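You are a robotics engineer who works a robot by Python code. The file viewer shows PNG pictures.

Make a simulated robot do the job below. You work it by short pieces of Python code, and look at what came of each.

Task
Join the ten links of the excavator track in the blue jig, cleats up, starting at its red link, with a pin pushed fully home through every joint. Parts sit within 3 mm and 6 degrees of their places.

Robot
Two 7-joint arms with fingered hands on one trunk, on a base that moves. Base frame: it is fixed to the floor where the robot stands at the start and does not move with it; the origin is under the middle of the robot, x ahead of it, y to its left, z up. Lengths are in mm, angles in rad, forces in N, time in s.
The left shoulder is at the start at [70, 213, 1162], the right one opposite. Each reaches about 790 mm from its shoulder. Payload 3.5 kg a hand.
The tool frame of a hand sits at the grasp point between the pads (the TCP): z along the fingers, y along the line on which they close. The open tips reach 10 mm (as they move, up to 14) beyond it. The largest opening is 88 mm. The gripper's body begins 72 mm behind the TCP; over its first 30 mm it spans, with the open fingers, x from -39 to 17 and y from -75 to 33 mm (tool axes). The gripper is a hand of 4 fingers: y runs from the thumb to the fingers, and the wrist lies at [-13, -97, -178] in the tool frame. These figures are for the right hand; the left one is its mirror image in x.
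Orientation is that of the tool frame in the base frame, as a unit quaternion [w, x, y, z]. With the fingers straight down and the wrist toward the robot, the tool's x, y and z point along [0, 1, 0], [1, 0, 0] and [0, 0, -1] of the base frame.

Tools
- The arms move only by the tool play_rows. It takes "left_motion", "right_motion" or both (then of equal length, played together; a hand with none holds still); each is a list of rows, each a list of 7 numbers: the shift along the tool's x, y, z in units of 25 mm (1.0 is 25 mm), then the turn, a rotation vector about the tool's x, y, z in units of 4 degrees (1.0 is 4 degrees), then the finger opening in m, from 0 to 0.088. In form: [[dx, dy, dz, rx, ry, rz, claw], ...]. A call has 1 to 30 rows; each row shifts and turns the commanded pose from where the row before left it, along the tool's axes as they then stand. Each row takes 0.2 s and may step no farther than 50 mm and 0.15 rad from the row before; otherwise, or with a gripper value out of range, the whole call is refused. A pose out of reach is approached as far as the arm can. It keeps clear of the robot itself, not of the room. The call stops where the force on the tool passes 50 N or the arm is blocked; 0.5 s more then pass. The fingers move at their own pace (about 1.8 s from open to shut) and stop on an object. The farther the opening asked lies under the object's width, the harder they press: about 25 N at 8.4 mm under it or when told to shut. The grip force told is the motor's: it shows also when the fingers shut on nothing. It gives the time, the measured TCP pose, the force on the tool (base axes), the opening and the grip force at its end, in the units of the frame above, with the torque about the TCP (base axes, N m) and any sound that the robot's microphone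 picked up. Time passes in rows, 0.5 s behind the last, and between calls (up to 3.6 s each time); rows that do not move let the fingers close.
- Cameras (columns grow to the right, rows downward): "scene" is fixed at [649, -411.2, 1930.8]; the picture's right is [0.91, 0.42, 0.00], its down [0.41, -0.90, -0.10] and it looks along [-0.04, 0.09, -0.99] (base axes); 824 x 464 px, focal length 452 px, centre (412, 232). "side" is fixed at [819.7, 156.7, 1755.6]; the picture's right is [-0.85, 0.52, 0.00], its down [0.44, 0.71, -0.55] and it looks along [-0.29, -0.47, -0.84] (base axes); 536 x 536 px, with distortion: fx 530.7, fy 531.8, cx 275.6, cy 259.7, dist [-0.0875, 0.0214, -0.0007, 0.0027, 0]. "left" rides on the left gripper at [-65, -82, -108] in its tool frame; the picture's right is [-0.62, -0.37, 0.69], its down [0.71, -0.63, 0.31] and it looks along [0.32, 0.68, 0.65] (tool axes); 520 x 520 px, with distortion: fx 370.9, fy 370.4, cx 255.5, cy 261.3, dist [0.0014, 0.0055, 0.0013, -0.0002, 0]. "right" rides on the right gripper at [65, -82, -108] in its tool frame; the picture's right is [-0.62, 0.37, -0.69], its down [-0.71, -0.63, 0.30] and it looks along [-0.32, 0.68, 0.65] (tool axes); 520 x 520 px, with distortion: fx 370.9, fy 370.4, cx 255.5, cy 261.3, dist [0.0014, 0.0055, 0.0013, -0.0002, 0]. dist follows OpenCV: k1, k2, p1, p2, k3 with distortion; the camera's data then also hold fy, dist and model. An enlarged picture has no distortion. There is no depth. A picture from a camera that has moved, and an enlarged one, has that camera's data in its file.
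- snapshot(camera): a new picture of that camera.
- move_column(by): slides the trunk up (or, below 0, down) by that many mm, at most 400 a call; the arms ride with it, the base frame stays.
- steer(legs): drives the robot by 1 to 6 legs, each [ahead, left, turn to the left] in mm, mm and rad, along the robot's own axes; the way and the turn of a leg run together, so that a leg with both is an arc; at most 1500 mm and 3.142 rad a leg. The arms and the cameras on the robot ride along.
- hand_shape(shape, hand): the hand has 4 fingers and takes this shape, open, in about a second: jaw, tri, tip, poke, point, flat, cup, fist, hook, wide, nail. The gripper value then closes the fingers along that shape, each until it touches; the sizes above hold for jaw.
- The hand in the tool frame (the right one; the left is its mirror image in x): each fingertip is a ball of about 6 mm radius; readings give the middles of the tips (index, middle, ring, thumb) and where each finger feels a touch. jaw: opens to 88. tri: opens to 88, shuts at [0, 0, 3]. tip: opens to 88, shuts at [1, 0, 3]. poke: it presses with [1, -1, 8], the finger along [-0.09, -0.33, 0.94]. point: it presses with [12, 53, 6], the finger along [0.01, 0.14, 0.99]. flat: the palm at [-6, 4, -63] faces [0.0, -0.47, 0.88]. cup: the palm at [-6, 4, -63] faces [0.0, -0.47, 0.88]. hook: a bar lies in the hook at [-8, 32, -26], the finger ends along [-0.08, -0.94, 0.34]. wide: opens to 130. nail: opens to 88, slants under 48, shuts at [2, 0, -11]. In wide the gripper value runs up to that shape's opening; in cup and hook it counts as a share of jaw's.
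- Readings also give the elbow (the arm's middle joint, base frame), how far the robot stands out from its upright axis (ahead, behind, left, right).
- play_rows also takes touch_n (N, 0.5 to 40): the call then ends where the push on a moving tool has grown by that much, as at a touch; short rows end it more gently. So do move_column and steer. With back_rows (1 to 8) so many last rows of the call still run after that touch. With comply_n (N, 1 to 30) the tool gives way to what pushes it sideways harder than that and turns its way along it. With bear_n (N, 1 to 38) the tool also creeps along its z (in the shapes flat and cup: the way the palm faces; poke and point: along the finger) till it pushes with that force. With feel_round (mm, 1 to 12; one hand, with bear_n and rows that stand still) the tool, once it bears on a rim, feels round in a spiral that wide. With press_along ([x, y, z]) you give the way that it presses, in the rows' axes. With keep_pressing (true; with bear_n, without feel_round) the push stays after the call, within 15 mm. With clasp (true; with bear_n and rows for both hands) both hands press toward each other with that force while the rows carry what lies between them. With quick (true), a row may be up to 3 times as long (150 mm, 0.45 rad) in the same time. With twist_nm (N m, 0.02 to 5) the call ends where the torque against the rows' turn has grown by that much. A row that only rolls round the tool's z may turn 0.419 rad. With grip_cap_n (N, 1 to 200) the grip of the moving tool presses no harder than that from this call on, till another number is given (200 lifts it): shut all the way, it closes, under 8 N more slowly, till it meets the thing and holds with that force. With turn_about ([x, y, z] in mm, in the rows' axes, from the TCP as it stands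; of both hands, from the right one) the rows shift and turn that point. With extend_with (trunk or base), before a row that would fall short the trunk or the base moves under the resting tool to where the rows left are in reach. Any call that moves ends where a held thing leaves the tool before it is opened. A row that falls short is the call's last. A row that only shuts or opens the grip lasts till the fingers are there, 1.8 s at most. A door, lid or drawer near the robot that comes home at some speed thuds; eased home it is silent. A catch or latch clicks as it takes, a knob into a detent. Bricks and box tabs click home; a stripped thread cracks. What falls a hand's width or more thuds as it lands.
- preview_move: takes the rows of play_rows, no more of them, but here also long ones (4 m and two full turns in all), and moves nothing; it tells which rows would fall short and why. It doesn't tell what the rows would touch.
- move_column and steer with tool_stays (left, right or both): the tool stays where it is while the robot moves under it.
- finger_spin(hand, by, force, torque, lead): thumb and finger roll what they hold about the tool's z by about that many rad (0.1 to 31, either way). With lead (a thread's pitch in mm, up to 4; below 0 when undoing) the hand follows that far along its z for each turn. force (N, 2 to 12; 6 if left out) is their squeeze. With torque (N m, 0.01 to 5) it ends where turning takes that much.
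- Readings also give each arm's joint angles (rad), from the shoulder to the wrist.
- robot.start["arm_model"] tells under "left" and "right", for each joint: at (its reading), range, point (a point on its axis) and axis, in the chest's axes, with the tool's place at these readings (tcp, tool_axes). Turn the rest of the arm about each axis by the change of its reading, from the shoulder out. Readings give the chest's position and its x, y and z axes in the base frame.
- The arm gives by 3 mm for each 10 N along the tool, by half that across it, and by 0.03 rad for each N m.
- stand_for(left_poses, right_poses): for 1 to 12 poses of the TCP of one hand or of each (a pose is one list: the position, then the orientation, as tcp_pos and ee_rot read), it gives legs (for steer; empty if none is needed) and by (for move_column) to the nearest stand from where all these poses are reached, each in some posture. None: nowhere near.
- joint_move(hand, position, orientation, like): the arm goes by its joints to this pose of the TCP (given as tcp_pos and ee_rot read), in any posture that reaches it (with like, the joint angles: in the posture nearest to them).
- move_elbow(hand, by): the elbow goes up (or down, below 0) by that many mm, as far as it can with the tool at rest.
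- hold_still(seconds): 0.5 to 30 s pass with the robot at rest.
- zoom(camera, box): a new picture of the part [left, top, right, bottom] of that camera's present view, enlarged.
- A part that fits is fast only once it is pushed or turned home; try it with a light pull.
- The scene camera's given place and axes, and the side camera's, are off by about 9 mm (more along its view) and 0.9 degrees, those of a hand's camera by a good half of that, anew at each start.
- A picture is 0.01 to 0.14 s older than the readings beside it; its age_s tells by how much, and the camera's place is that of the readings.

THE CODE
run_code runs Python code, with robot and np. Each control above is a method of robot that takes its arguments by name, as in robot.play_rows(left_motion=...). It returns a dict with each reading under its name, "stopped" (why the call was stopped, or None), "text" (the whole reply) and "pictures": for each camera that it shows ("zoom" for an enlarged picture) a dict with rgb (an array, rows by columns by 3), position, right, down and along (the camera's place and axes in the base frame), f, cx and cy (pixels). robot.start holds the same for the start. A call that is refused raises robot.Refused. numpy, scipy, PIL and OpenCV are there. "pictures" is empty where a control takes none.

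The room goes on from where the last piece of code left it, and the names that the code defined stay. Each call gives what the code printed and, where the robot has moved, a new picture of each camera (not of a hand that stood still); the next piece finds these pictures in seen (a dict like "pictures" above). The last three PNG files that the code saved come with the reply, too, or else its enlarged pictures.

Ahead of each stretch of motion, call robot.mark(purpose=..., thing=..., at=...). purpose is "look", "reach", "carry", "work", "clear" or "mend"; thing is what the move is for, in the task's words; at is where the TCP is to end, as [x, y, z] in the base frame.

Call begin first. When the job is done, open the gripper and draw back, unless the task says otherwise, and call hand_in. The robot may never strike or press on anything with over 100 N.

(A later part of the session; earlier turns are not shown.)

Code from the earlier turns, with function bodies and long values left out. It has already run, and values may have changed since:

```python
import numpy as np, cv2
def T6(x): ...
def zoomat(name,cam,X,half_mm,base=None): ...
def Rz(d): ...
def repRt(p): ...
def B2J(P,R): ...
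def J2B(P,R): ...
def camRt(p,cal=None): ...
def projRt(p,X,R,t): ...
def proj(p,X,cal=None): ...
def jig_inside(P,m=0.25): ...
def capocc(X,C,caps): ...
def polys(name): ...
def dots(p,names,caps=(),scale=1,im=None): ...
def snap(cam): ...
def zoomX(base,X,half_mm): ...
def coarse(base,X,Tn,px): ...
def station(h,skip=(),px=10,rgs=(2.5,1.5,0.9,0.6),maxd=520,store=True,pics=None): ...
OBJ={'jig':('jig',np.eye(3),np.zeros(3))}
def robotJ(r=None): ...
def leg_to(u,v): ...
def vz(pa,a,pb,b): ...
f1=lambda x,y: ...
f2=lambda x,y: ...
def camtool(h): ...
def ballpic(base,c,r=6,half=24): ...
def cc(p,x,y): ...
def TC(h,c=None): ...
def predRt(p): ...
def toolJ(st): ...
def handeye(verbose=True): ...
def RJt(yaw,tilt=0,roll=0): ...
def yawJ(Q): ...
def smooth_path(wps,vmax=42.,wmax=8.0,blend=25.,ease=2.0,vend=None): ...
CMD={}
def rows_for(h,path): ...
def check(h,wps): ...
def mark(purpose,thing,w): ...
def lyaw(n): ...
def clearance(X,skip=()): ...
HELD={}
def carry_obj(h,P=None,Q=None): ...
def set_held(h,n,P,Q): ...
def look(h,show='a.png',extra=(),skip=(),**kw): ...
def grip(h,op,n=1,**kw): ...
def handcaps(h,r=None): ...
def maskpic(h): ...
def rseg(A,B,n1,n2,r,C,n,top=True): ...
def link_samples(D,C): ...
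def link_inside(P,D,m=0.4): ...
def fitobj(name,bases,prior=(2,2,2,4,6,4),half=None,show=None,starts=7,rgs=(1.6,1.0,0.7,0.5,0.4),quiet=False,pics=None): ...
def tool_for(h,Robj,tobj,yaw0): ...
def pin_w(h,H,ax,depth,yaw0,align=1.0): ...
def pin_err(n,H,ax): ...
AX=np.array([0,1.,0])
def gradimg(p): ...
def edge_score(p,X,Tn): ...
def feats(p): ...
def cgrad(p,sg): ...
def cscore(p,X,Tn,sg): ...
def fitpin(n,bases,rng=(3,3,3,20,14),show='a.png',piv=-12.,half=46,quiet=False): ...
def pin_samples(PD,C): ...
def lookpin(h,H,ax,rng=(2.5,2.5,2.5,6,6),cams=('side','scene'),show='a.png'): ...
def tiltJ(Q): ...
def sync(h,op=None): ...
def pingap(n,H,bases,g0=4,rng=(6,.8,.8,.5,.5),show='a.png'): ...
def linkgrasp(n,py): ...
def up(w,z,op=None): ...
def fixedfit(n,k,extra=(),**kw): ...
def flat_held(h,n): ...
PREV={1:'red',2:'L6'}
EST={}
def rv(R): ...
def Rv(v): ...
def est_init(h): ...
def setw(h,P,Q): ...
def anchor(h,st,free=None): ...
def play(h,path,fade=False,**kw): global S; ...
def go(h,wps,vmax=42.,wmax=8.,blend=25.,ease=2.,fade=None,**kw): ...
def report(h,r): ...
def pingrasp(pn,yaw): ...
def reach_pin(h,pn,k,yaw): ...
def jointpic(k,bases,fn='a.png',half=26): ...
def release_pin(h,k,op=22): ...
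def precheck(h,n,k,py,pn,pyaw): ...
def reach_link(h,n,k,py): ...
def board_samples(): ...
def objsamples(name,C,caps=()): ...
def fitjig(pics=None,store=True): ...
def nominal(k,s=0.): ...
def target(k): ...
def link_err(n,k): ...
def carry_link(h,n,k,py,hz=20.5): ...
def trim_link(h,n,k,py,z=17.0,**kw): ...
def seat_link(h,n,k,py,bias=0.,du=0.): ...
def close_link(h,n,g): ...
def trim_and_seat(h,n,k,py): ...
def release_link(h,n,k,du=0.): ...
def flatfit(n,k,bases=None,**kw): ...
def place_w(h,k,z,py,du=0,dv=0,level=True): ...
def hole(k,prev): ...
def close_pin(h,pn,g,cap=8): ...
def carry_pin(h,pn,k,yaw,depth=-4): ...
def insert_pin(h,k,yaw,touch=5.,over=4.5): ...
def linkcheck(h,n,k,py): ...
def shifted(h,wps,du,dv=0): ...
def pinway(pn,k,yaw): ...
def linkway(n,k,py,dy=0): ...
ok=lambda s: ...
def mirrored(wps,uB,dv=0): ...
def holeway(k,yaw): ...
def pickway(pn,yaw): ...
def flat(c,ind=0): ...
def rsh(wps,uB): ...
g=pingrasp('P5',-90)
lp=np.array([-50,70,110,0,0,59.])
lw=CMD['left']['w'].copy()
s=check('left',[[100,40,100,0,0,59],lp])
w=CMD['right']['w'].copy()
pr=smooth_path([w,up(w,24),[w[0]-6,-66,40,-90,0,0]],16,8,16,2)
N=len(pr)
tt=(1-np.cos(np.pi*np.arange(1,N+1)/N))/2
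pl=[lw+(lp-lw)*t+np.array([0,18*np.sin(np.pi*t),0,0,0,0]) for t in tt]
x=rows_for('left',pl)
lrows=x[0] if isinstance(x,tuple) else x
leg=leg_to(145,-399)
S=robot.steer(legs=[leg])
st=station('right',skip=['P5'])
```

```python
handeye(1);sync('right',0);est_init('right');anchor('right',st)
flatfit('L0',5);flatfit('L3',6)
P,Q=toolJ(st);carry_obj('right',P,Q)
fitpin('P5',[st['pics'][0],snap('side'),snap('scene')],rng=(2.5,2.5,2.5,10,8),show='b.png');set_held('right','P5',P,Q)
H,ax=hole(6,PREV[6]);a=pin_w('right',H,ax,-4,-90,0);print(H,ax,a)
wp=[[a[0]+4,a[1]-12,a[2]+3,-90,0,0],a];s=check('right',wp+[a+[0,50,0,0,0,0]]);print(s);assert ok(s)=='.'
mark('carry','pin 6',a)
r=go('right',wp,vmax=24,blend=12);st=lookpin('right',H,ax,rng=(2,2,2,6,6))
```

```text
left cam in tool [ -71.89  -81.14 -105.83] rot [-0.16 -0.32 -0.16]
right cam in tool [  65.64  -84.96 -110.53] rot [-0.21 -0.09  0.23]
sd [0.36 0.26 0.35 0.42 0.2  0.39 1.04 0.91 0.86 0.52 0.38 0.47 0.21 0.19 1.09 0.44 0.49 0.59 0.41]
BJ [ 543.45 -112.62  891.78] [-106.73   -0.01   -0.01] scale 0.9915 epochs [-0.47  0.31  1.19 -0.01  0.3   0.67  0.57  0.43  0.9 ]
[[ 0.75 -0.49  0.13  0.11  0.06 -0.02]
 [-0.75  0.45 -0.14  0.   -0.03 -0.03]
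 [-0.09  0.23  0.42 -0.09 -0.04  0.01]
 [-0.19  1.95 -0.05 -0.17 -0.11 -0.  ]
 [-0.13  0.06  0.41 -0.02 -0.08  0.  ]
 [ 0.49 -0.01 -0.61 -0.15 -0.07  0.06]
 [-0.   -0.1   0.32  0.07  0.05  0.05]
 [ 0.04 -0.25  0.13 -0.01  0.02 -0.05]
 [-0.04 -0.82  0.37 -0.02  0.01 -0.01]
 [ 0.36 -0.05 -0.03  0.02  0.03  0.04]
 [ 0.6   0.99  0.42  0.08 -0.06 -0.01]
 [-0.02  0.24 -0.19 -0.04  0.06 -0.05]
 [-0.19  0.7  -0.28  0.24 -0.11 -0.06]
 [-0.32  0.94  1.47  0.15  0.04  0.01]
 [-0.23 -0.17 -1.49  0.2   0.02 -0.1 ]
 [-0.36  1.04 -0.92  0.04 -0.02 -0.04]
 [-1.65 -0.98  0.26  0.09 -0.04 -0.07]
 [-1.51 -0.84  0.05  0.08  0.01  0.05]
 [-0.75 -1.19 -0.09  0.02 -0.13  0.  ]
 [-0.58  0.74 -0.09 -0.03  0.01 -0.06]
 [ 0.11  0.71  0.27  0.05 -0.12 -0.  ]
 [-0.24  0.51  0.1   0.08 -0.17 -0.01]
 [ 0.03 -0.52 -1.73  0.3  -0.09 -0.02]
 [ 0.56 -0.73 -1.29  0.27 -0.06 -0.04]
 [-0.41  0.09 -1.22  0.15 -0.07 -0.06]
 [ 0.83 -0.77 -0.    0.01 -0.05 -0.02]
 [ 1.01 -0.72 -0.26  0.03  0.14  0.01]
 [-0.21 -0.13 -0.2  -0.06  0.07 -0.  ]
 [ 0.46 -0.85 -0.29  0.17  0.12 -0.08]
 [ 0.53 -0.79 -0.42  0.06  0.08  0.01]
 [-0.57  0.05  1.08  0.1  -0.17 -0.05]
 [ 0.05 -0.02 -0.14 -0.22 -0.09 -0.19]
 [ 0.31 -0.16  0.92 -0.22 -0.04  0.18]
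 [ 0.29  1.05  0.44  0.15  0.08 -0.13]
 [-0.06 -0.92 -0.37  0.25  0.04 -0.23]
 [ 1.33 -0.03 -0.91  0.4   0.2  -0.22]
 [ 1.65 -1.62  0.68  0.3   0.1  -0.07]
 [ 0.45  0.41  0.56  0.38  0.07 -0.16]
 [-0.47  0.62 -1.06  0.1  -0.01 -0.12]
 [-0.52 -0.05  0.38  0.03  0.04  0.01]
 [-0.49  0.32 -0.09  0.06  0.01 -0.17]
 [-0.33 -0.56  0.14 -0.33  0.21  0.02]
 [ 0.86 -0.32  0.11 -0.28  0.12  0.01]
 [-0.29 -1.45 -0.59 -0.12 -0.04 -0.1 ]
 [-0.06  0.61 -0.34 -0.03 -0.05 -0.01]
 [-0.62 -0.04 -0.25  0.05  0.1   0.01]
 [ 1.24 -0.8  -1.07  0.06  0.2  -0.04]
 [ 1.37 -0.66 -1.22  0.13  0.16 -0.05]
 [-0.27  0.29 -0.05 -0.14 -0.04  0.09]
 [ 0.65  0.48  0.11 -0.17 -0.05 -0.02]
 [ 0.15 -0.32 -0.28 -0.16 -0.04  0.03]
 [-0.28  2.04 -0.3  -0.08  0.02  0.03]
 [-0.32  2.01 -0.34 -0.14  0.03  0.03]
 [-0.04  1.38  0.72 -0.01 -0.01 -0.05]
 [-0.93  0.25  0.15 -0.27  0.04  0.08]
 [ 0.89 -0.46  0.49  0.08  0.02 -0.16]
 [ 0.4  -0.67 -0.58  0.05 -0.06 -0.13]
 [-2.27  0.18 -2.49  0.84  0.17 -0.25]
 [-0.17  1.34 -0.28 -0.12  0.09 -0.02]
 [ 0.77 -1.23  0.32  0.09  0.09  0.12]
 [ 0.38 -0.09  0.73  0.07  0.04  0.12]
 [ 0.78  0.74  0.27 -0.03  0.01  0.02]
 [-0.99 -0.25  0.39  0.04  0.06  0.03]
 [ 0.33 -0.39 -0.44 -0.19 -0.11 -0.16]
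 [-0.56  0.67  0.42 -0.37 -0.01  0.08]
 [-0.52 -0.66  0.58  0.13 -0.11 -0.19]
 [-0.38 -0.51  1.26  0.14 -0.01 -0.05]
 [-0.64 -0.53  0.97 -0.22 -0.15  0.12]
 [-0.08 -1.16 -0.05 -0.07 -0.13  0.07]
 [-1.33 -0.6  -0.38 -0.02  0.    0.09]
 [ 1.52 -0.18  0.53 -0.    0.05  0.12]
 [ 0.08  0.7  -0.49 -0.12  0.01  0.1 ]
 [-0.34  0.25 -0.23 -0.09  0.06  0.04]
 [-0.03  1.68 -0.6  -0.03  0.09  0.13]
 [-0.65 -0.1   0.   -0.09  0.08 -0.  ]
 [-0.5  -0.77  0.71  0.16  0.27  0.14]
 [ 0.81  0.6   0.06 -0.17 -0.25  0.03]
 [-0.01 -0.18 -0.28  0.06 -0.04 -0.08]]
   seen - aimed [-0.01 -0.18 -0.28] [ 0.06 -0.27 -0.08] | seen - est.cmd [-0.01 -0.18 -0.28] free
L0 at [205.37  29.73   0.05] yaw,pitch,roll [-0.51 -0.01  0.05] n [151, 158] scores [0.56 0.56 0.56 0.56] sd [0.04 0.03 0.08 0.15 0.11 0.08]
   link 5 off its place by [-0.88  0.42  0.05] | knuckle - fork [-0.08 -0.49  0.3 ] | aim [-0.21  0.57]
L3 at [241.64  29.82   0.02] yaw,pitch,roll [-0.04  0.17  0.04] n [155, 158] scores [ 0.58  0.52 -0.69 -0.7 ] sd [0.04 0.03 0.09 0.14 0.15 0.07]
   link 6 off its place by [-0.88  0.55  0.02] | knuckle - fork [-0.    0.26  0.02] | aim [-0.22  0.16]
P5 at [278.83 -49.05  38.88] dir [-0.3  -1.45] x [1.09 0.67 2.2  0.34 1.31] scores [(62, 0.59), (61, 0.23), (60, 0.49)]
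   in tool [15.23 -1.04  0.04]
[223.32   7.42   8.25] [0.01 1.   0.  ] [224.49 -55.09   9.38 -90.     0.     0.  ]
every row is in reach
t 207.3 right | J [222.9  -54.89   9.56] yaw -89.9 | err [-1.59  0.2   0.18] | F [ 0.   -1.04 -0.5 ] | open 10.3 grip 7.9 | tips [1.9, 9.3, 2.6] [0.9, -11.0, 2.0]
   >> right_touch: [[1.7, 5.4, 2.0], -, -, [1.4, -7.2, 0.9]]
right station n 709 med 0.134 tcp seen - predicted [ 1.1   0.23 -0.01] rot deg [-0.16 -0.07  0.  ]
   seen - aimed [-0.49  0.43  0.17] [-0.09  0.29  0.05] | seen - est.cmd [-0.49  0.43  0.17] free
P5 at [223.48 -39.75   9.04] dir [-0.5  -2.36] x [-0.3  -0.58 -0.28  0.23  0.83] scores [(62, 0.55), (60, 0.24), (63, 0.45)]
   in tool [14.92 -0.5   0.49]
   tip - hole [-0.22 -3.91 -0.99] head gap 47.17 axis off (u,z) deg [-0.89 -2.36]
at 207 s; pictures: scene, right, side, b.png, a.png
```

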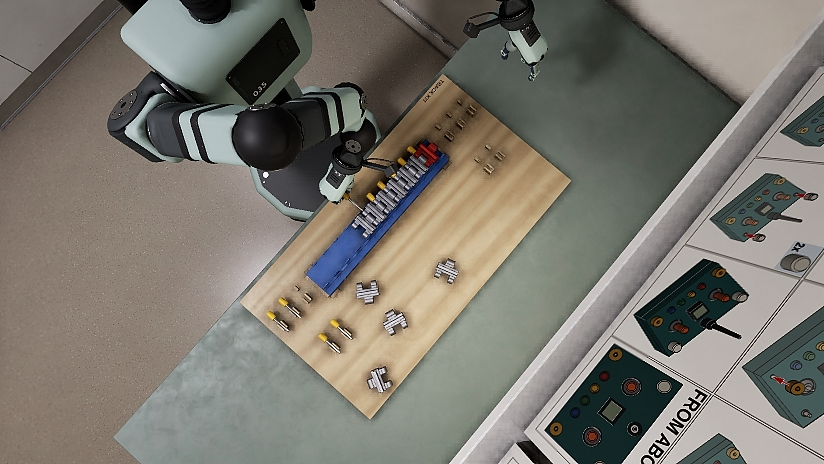

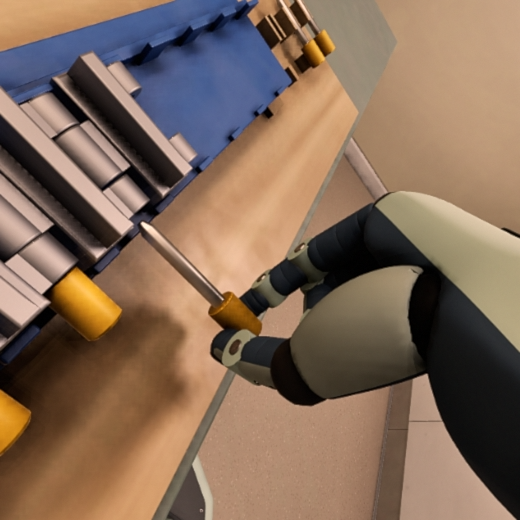

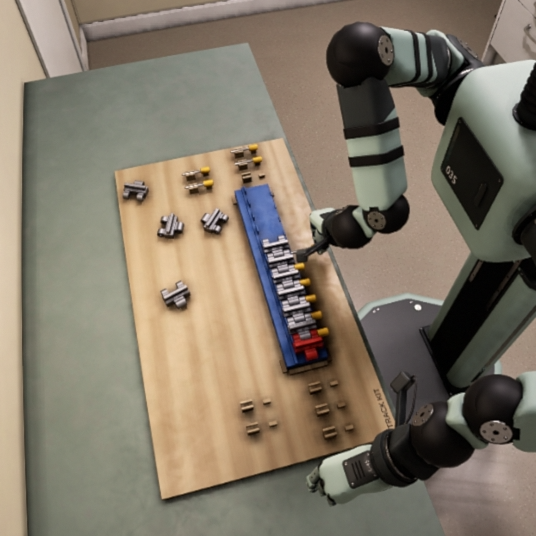

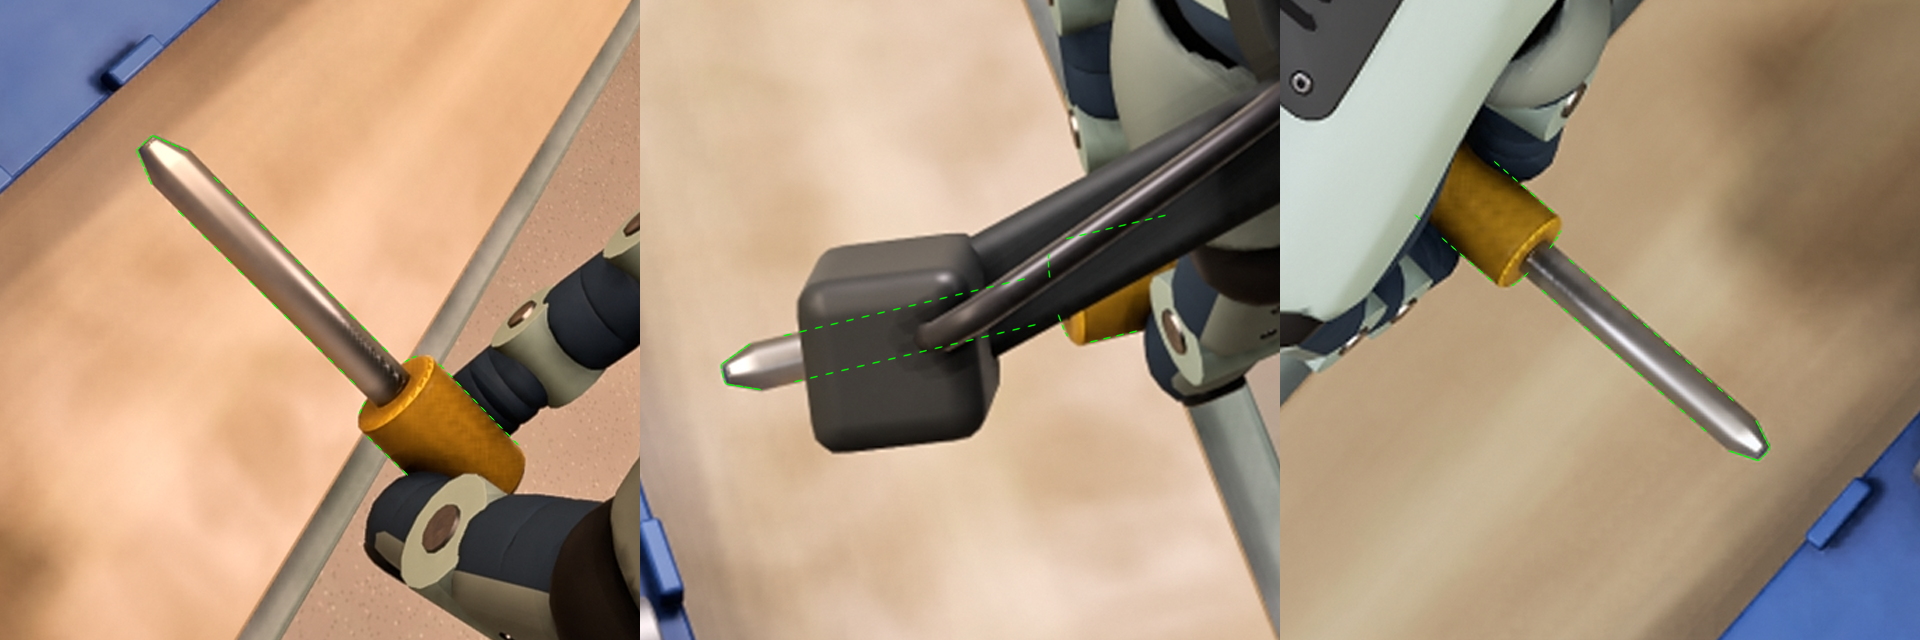

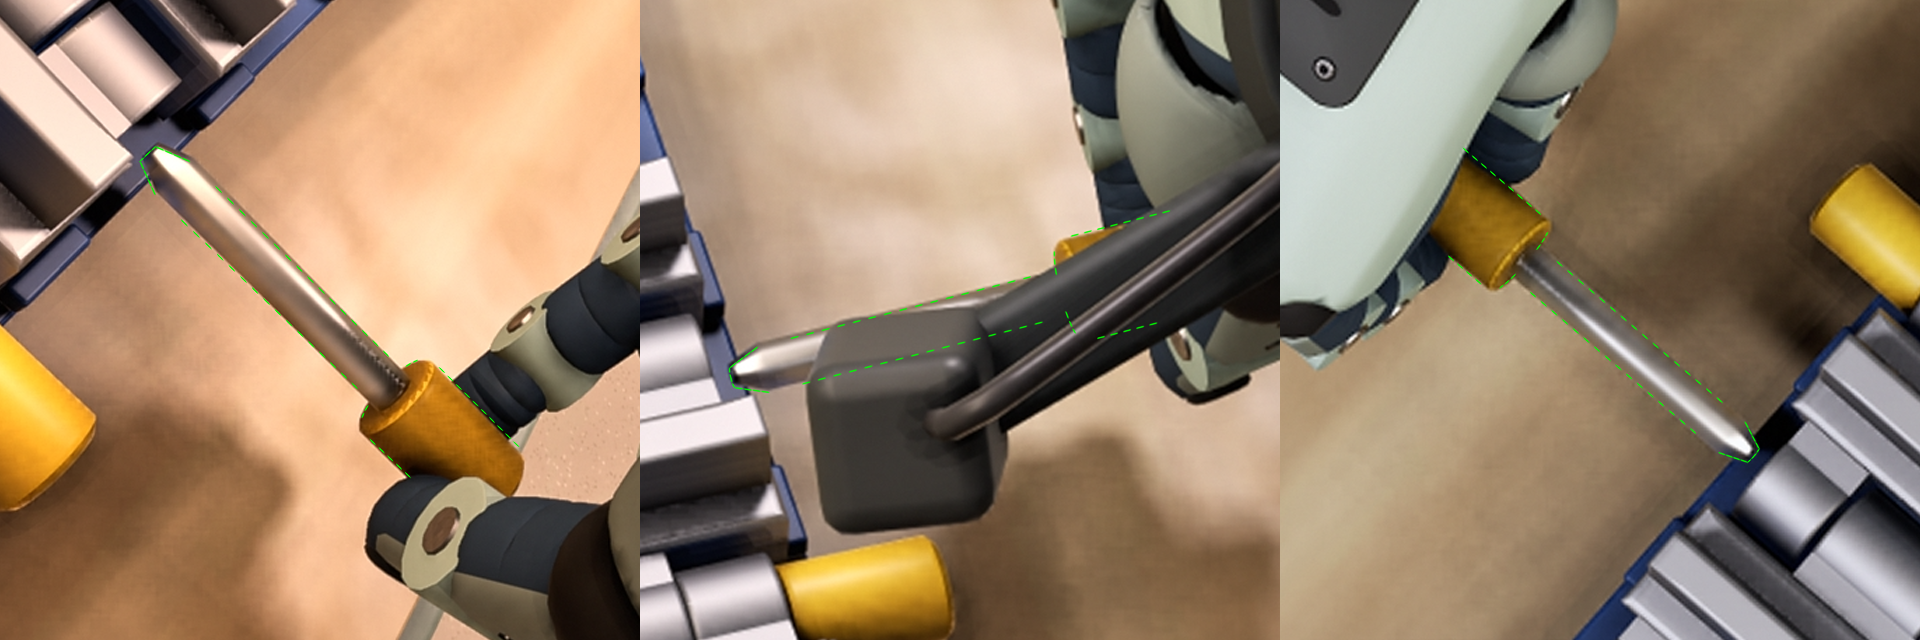

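```python
print(pin_w('right',H,ax,0,-90))
st=insert_pin('right',6,-90,over=3.8)
```

```text
[223.32 -50.81   8.15 -90.82   2.27   0.  ]
t 210.5 right | J [224.28  -6.24   8.36] yaw -90.9 | err [ 0.65 -1.84  0.22] | F [ 0.46 -2.58  0.2 ] | open 10.3 grip 8.0 | tips [1.9, 9.3, 2.6] [0.9, -11.0, 2.0]
   >> right_touch: [[0.9, 5.7, 2.4], -, -, [1.0, -7.3, 0.9]]
right station n 1041 med 0.139 tcp seen - predicted [ 0.33 -0.03 -0.11] rot deg [-0.06 -0.02  0.07]
   seen - aimed [ 0.98 -1.87  0.1 ] [-0.21 -0.15  0.01] | seen - est.cmd [ 0.74 -1.65  0.19] 
   tip - hole [ 1.28 44.53 -0.11] head gap -1.24 axis off (u,z) deg [-0.01 -0.21]
at 211 s; pictures: scene, right, side, a.png
```

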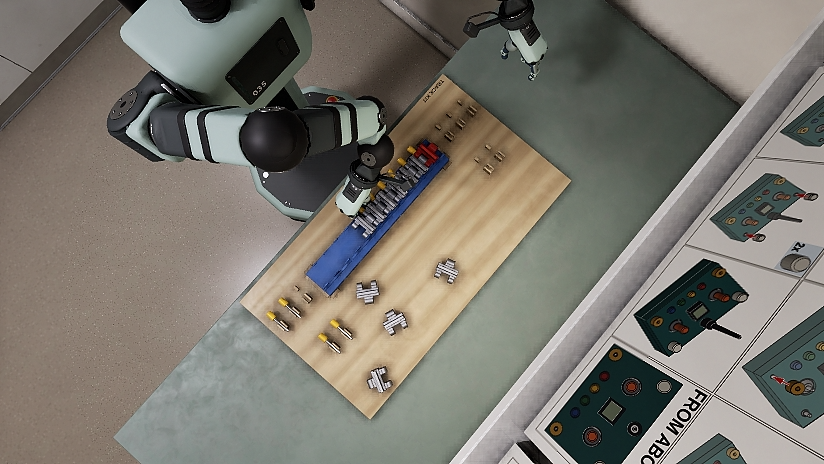

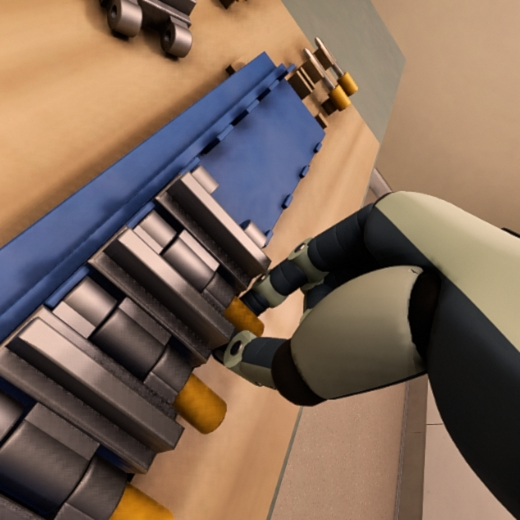

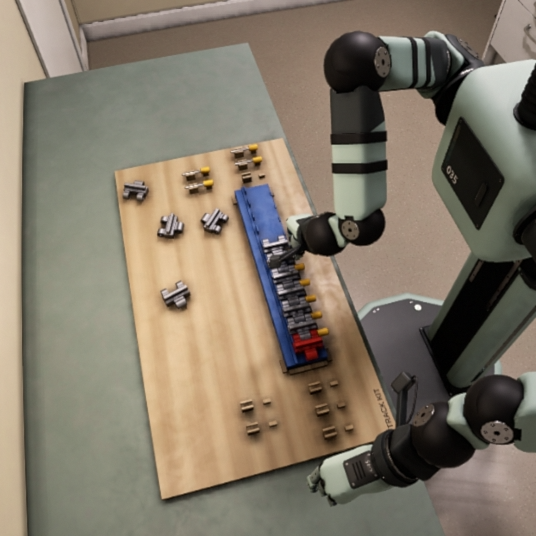

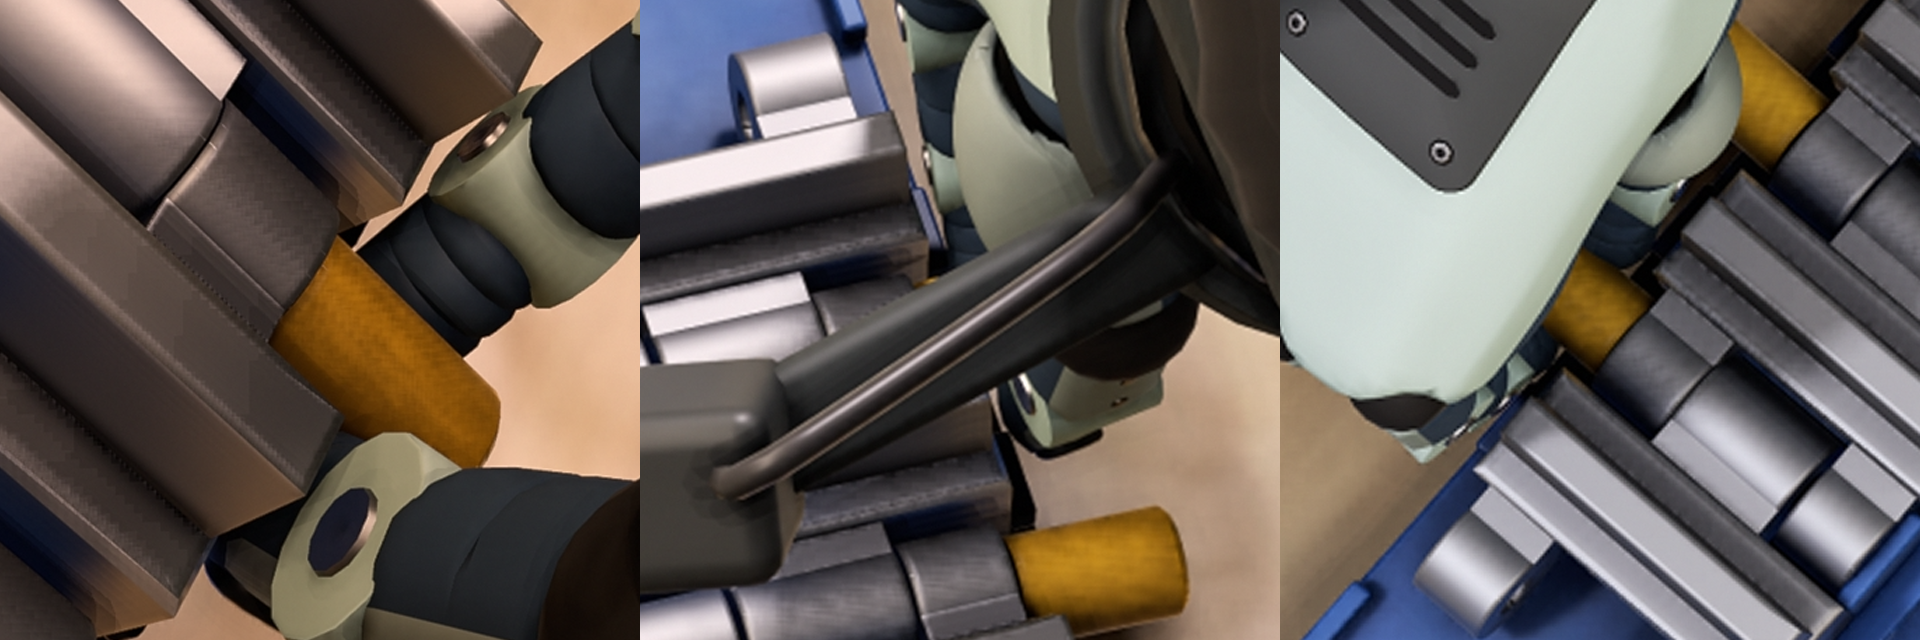

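```python
def release_pin(h,k,op=23,ease=1.2):
    n=HELD.pop(h)[0];w=CMD[h]['w'].copy();mark('clear','pin %d'%k,up(w,50));a=w.copy();a[5]=op;b=a.copy();b[1]-=ease
    r=play(h,[a,b,b],grip_cap_n=200)
    OBJ[n]=('pin',Rz(90),hole(k,PREV[k])[0]-AX*0.2)
    st=station(h,skip=[n]);EST[h]['moved']=True;anchor(h,st);jointpic(k,[st['pics'][0],snap('side'),snap('scene')],'c.png');return CMD[h]['w'].copy()
s=precheck('right','L5',7,0,'P6',-90);print(s);assert ok(s)=='.'
w=release_pin('right',6)
assert S['right_gripper_width']>15
g,st=reach_link('right','L5',7,0)
flatfit('L0',5);flatfit('L3',6)
jointpic(5.5,[snap('side'),snap('scene')],'b.png',half=50)
print(g,CMD['right']['w'])
```

```text
every row is in reach
t 211.6 right | J [224.6   -6.25   7.86] yaw -90.9 | err [-0.01  1.22 -0.39] | F [ 0.22 -0.04  0.6 ] | open 21.5 grip 0.1 | tips [1.0, 16.5, 3.9] [0.4, -18.2, 1.7]
right station n 1028 med 0.126 tcp seen - predicted [ 0.34 -0.07 -0.02] rot deg [ 0.03 -0.14  0.06]
   seen - aimed [ 0.33  1.15 -0.41] [ 0.08 -0.16 -0.01] | seen - est.cmd [ 1.07 -0.5  -0.22] free
t 215.7 right | J [199.02 239.97  -6.81] yaw 17.2 | err [0.3  0.62 0.11] | F [ 0.63 -0.02 -0.5 ] | open 63.4 grip 0.0 | tips [-0.4, 36.9, 4.1] [0.3, -39.5, 2.2]
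right station n 179 med 0.091 tcp seen - predicted [-1.11  0.79  0.01] rot deg [-0.01 -0.03 -0.01]
   seen - aimed [-0.8   1.41  0.12] [0.15 0.03 0.11] | seen - est.cmd [-0.8   1.41  0.12] free
   link in tool [-0.34 -1.63 15.72]
L0 at [205.35  30.35   0.26] yaw,pitch,roll [ 0.18  0.14 -0.01] n [153, 136] scores [0.49 0.48 0.48 0.48] sd [0.05 0.03 0.1  0.14 0.17 0.09]
   link 5 off its place by [-0.88  1.05  0.26] | knuckle - fork [-0.08 -0.07  0.56] | aim [-0.21  0.57]
L3 at [241.22  29.97   0.56] yaw,pitch,roll [-0.11  0.28 -0.12] n [157, 51] scores [ 0.2   0.19  0.19 -0.95] sd [0.06 0.04 0.1  0.23 0.16 0.1 ]
   link 6 off its place by [-1.29  0.73  0.56] | knuckle - fork [-0.41 -0.39  0.44] | aim [-0.23  0.62]
[198.72 239.35  -6.93  17.09   0.    64.  ] [197.92 240.77  -6.81  17.21  -0.02  64.  ]
at 216 s; pictures: scene, right, side, c.png, b.png
```

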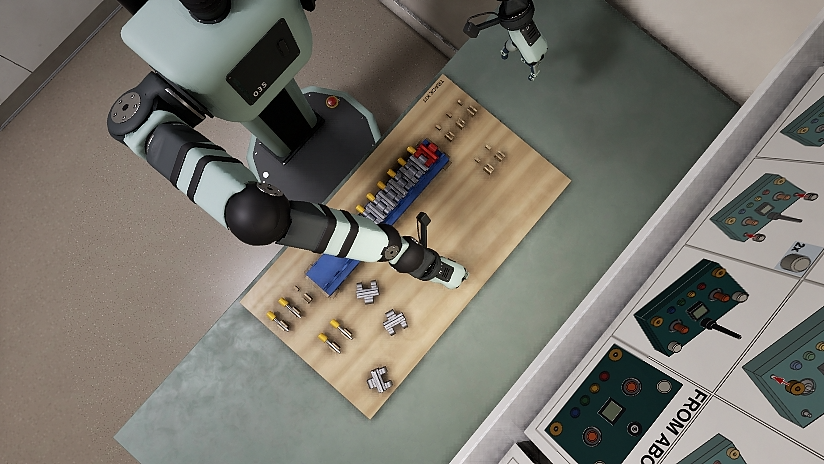

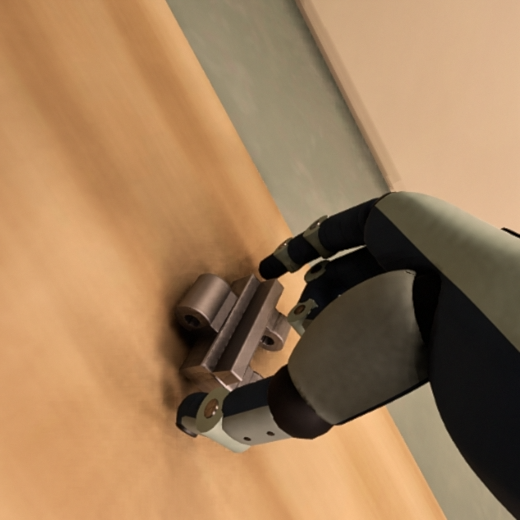

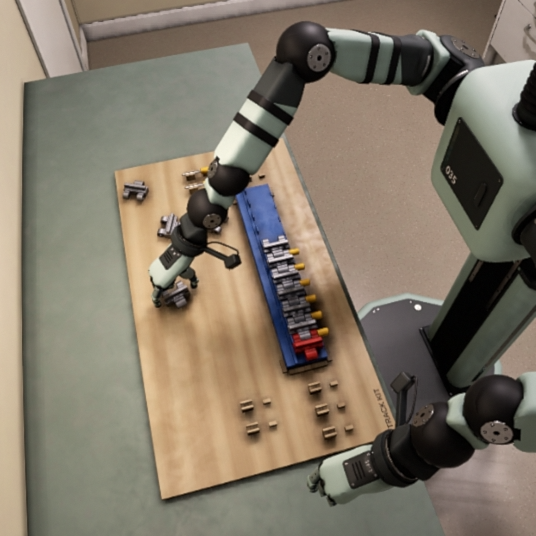

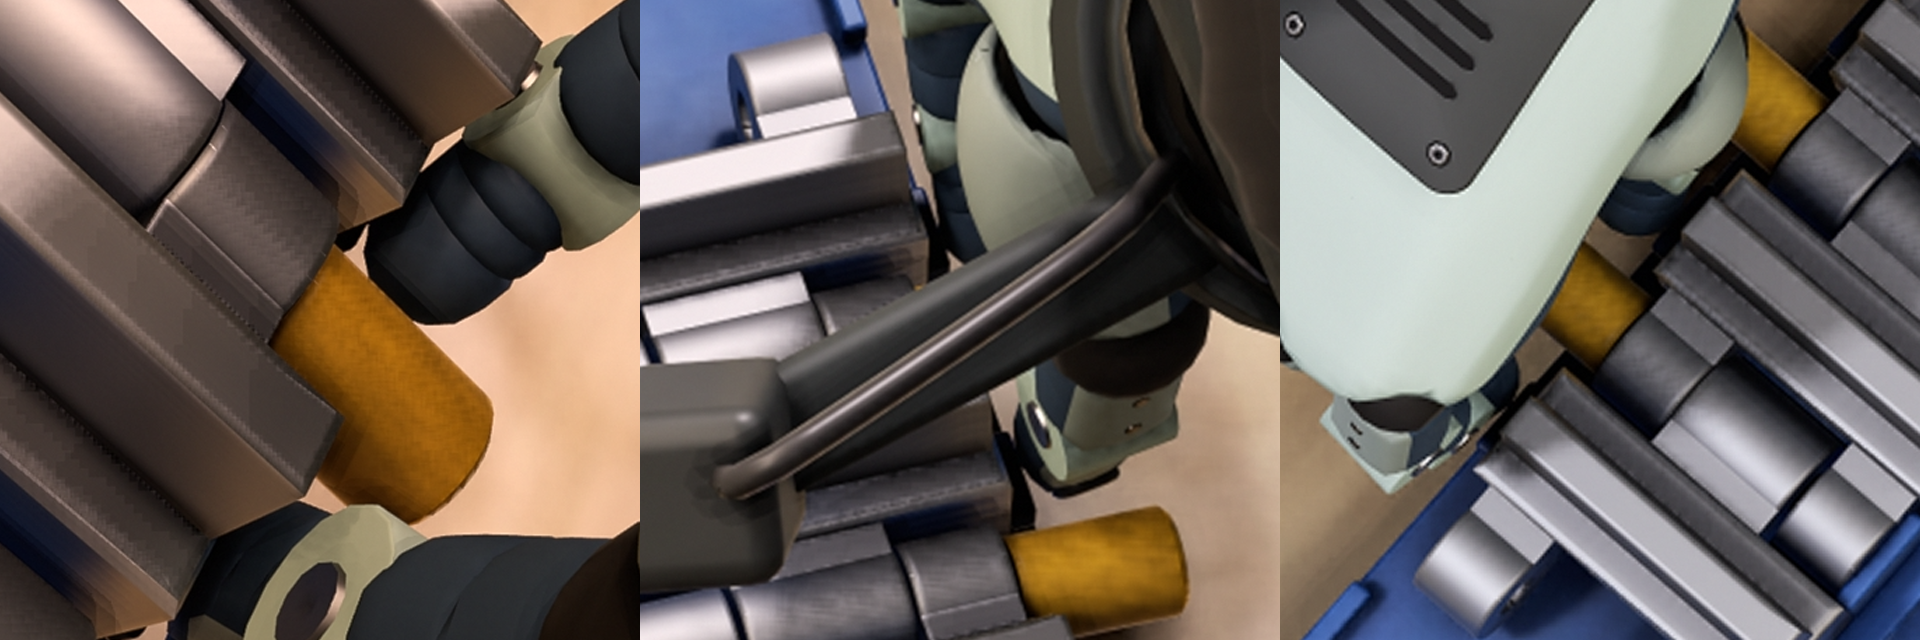

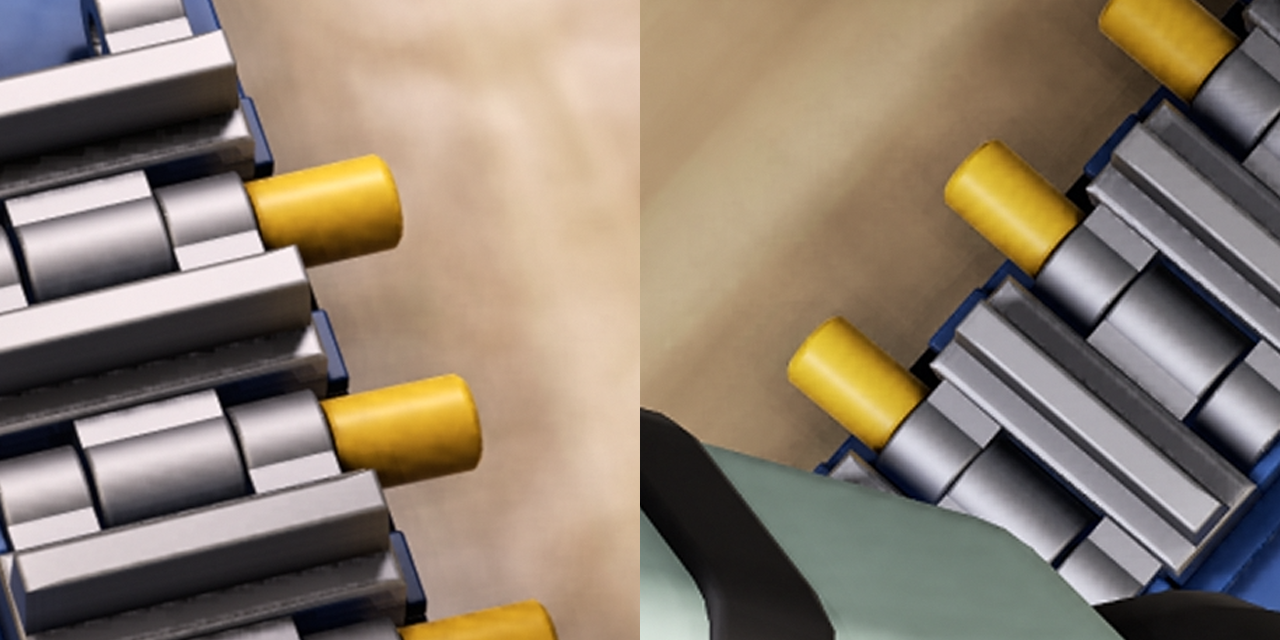

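```python
OBJ['L3']=('link',Rz(0),np.array([241.6,29.9,-0.1])) if OBJ['L3'][0]=='link' else OBJ['L3']
print(OBJ['L3'][0]);flatfit('L3',6,[snap('side')])
close_link('right','L5',g)
st=carry_link('right','L5',7,0)
```

```text
link
L3 at [241.81  29.87  -0.2 ] yaw,pitch,roll [-0.06  0.33 -0.08] n [157] scores [ 0.62  0.62  0.62 -0.42] sd [0.09 0.04 0.11 0.2  0.16 0.1 ]
   link 6 off its place by [-0.69  0.63 -0.2 ] | knuckle - fork [ 0.19 -0.51 -0.31] | aim [-0.23  0.62]
t 217.5 right | J [199.41 237.98  -5.6 ] yaw 17.2 | err [ 0.69 -1.37  1.32] | F [ 0.34 -0.11 -0.2 ] | open 43.4 grip 6.0 | tips [0.3, 27.5, 3.9] [-0.1, -29.4, 1.8]
   >> right_touch: [[0.5, 24.1, 3.7], -, -, [0.3, -25.6, 1.8]]
t 220.2 right | J [279.37  28.42  35.6 ] yaw 0.2 | err [ 0.7  -1.12 -0.5 ] | F [-0.5   0.27 -1.7 ] | open 43.7 grip 8.4 | tips [0.7, 27.1, 2.8] [-1.6, -30.4, 3.1]
   >> right_touch: [[-0.5, 24.1, 3.1], -, -, [-2.2, -26.0, 2.8]]
right station n 770 med 0.148 tcp seen - predicted [-0.7   1.04  1.03] rot deg [-0.01 -0.01 -0.02]
   seen - aimed [ 0.   -0.08  0.52] [-0.07 -0.09  0.16] | seen - est.cmd [ 0.   -0.08  0.52] 
L5 at [279.55  28.54  19.82] yaw,pitch,roll [0.69 0.06 0.64] n [159, 120, 25] scores [0.55 0.55 0.54 0.54] sd [0.05 0.04 0.07 0.21 0.15 0.09]
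   in tool [-0.85 -0.91 16.81]
   link 7 off its place by [ 0.71 -0.77 19.82] | knuckle - fork [ 1.4  -1.64 20.14] | aim [-0.18  0.34]
at 220 s; pictures: scene, right, side, a.png
```

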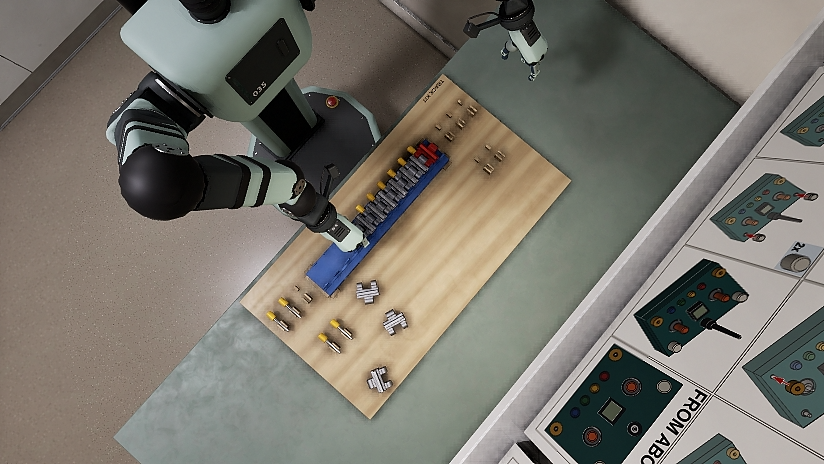

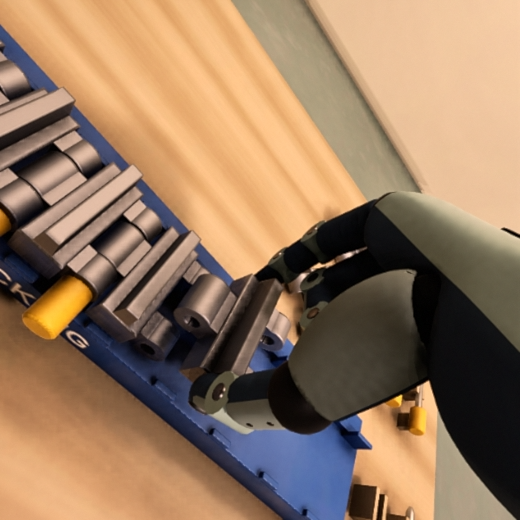

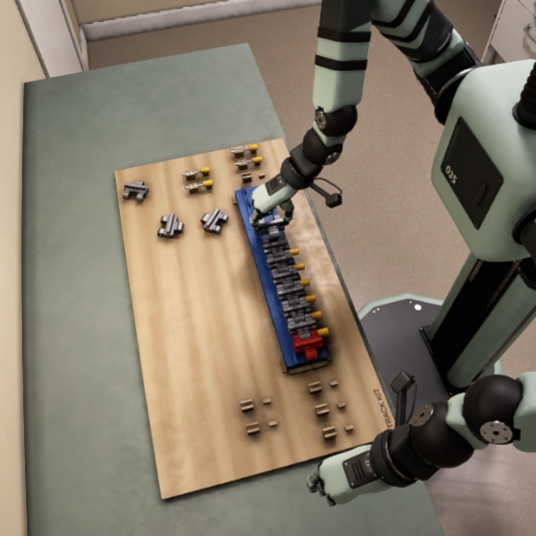

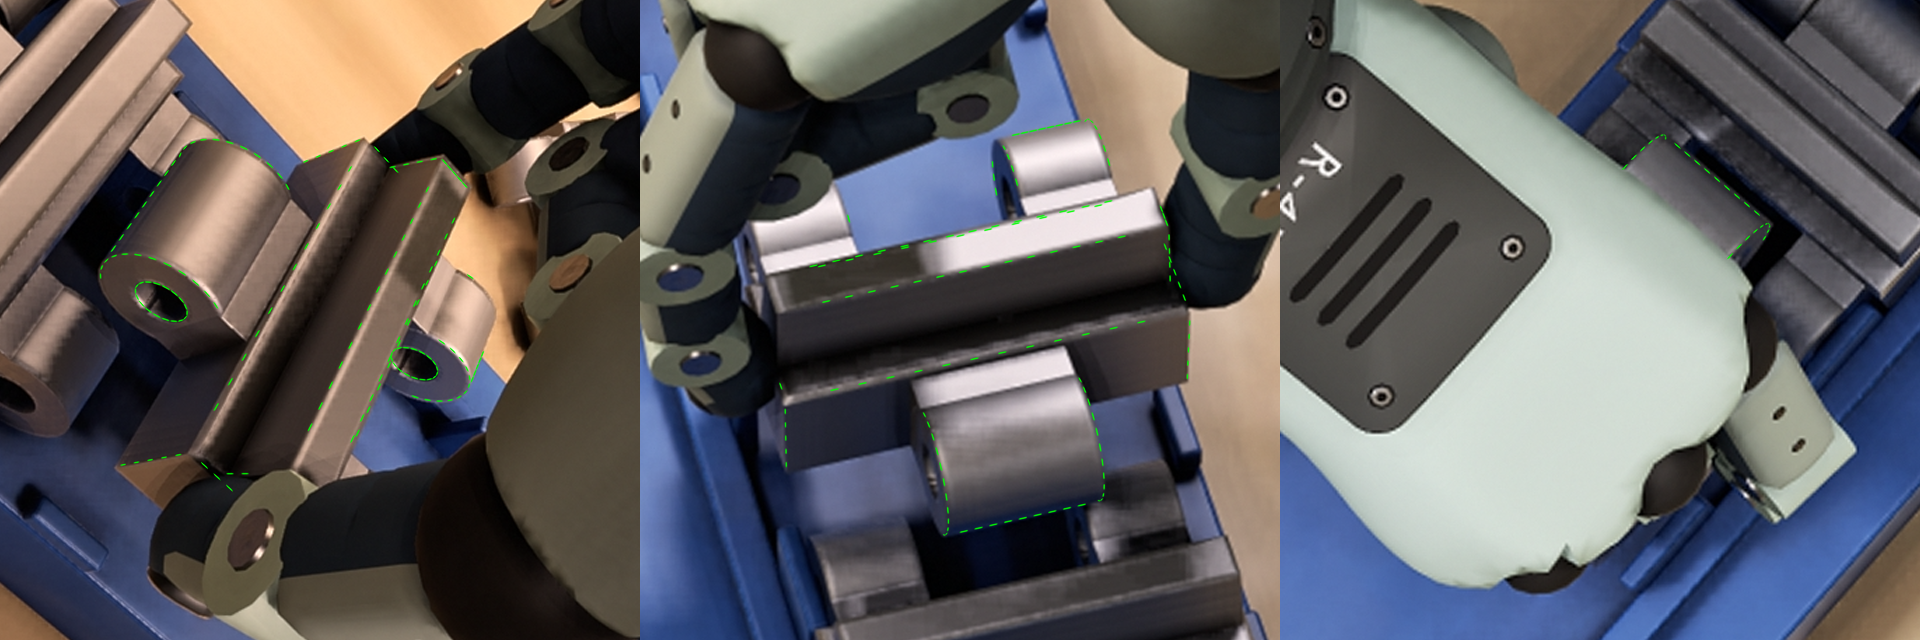

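```python
e=trim_and_seat('right','L5',7,0)
```

```text
t 220.8 right | J [276.53  30.52  33.38] yaw -0.7 | err [-1.25 -0.05 -0.43] | F [-0.41 -1.06 -0.2 ] | open 43.7 grip 8.4 | tips [0.7, 27.1, 2.8] [-1.6, -30.4, 3.1]
   >> right_touch: [[0.3, 23.6, 2.6], -, -, [-0.8, -25.6, 3.2]]
right station n 769 med 0.143 tcp seen - predicted [0.91 0.5  0.58] rot deg [-0.13 -0.01  0.07]
   seen - aimed [-0.34  0.46  0.15] [ 0.27  0.29 -0.01] | seen - est.cmd [-0.34  0.37  0.67] free
L5 at [278.06  29.93  17.37] yaw,pitch,roll [-0.1   0.31  0.82] n [153, 118, 23] scores [0.58 0.58 0.58 0.58] sd [0.05 0.04 0.07 0.21 0.14 0.09]
   in tool [-0.68 -1.16 16.58]
   link 7 off its place by [-0.74  0.6  17.37] | knuckle - fork [-0.06 -0.02 17.77] | aim [-0.18  0.34]
t 222.9 right | J [278.51  29.54  15.02] yaw -0.5 | err [ 0.55 -1.26 -0.35] | F [-0.68  0.53  0.6 ] | open 43.9 grip 8.6 | tips [0.7, 27.1, 2.8] [1.0, -30.5, 2.5]
   >> right_touch: [[-0.2, 24.3, 3.2], -, -, [0.9, -25.6, 2.1]]
right station n 804 med 0.164 tcp seen - predicted [-0.37  1.06  0.93] rot deg [ 0.    0.08 -0.1 ]
   seen - aimed [ 0.18 -0.2   0.58] [-0.1  -0.09 -0.09] | seen - est.cmd [-0.08  0.08  1.08] free
L5 at [278.21  29.36  -0.24] yaw,pitch,roll [-1.52  0.19  0.27] n [123, 106, 22] scores [0.59 0.59 0.59 0.58] sd [0.06 0.04 0.08 0.23 0.15 0.09]
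   in tool [-0.01 -1.21 16.2 ]
   link 7 off its place by [-0.62  0.11 -0.24] | knuckle - fork [ 0.08 -0.06  0.12] | aim [-0.18  0.34]
at 223 s; pictures: scene, right, side, b.png, a.png
```

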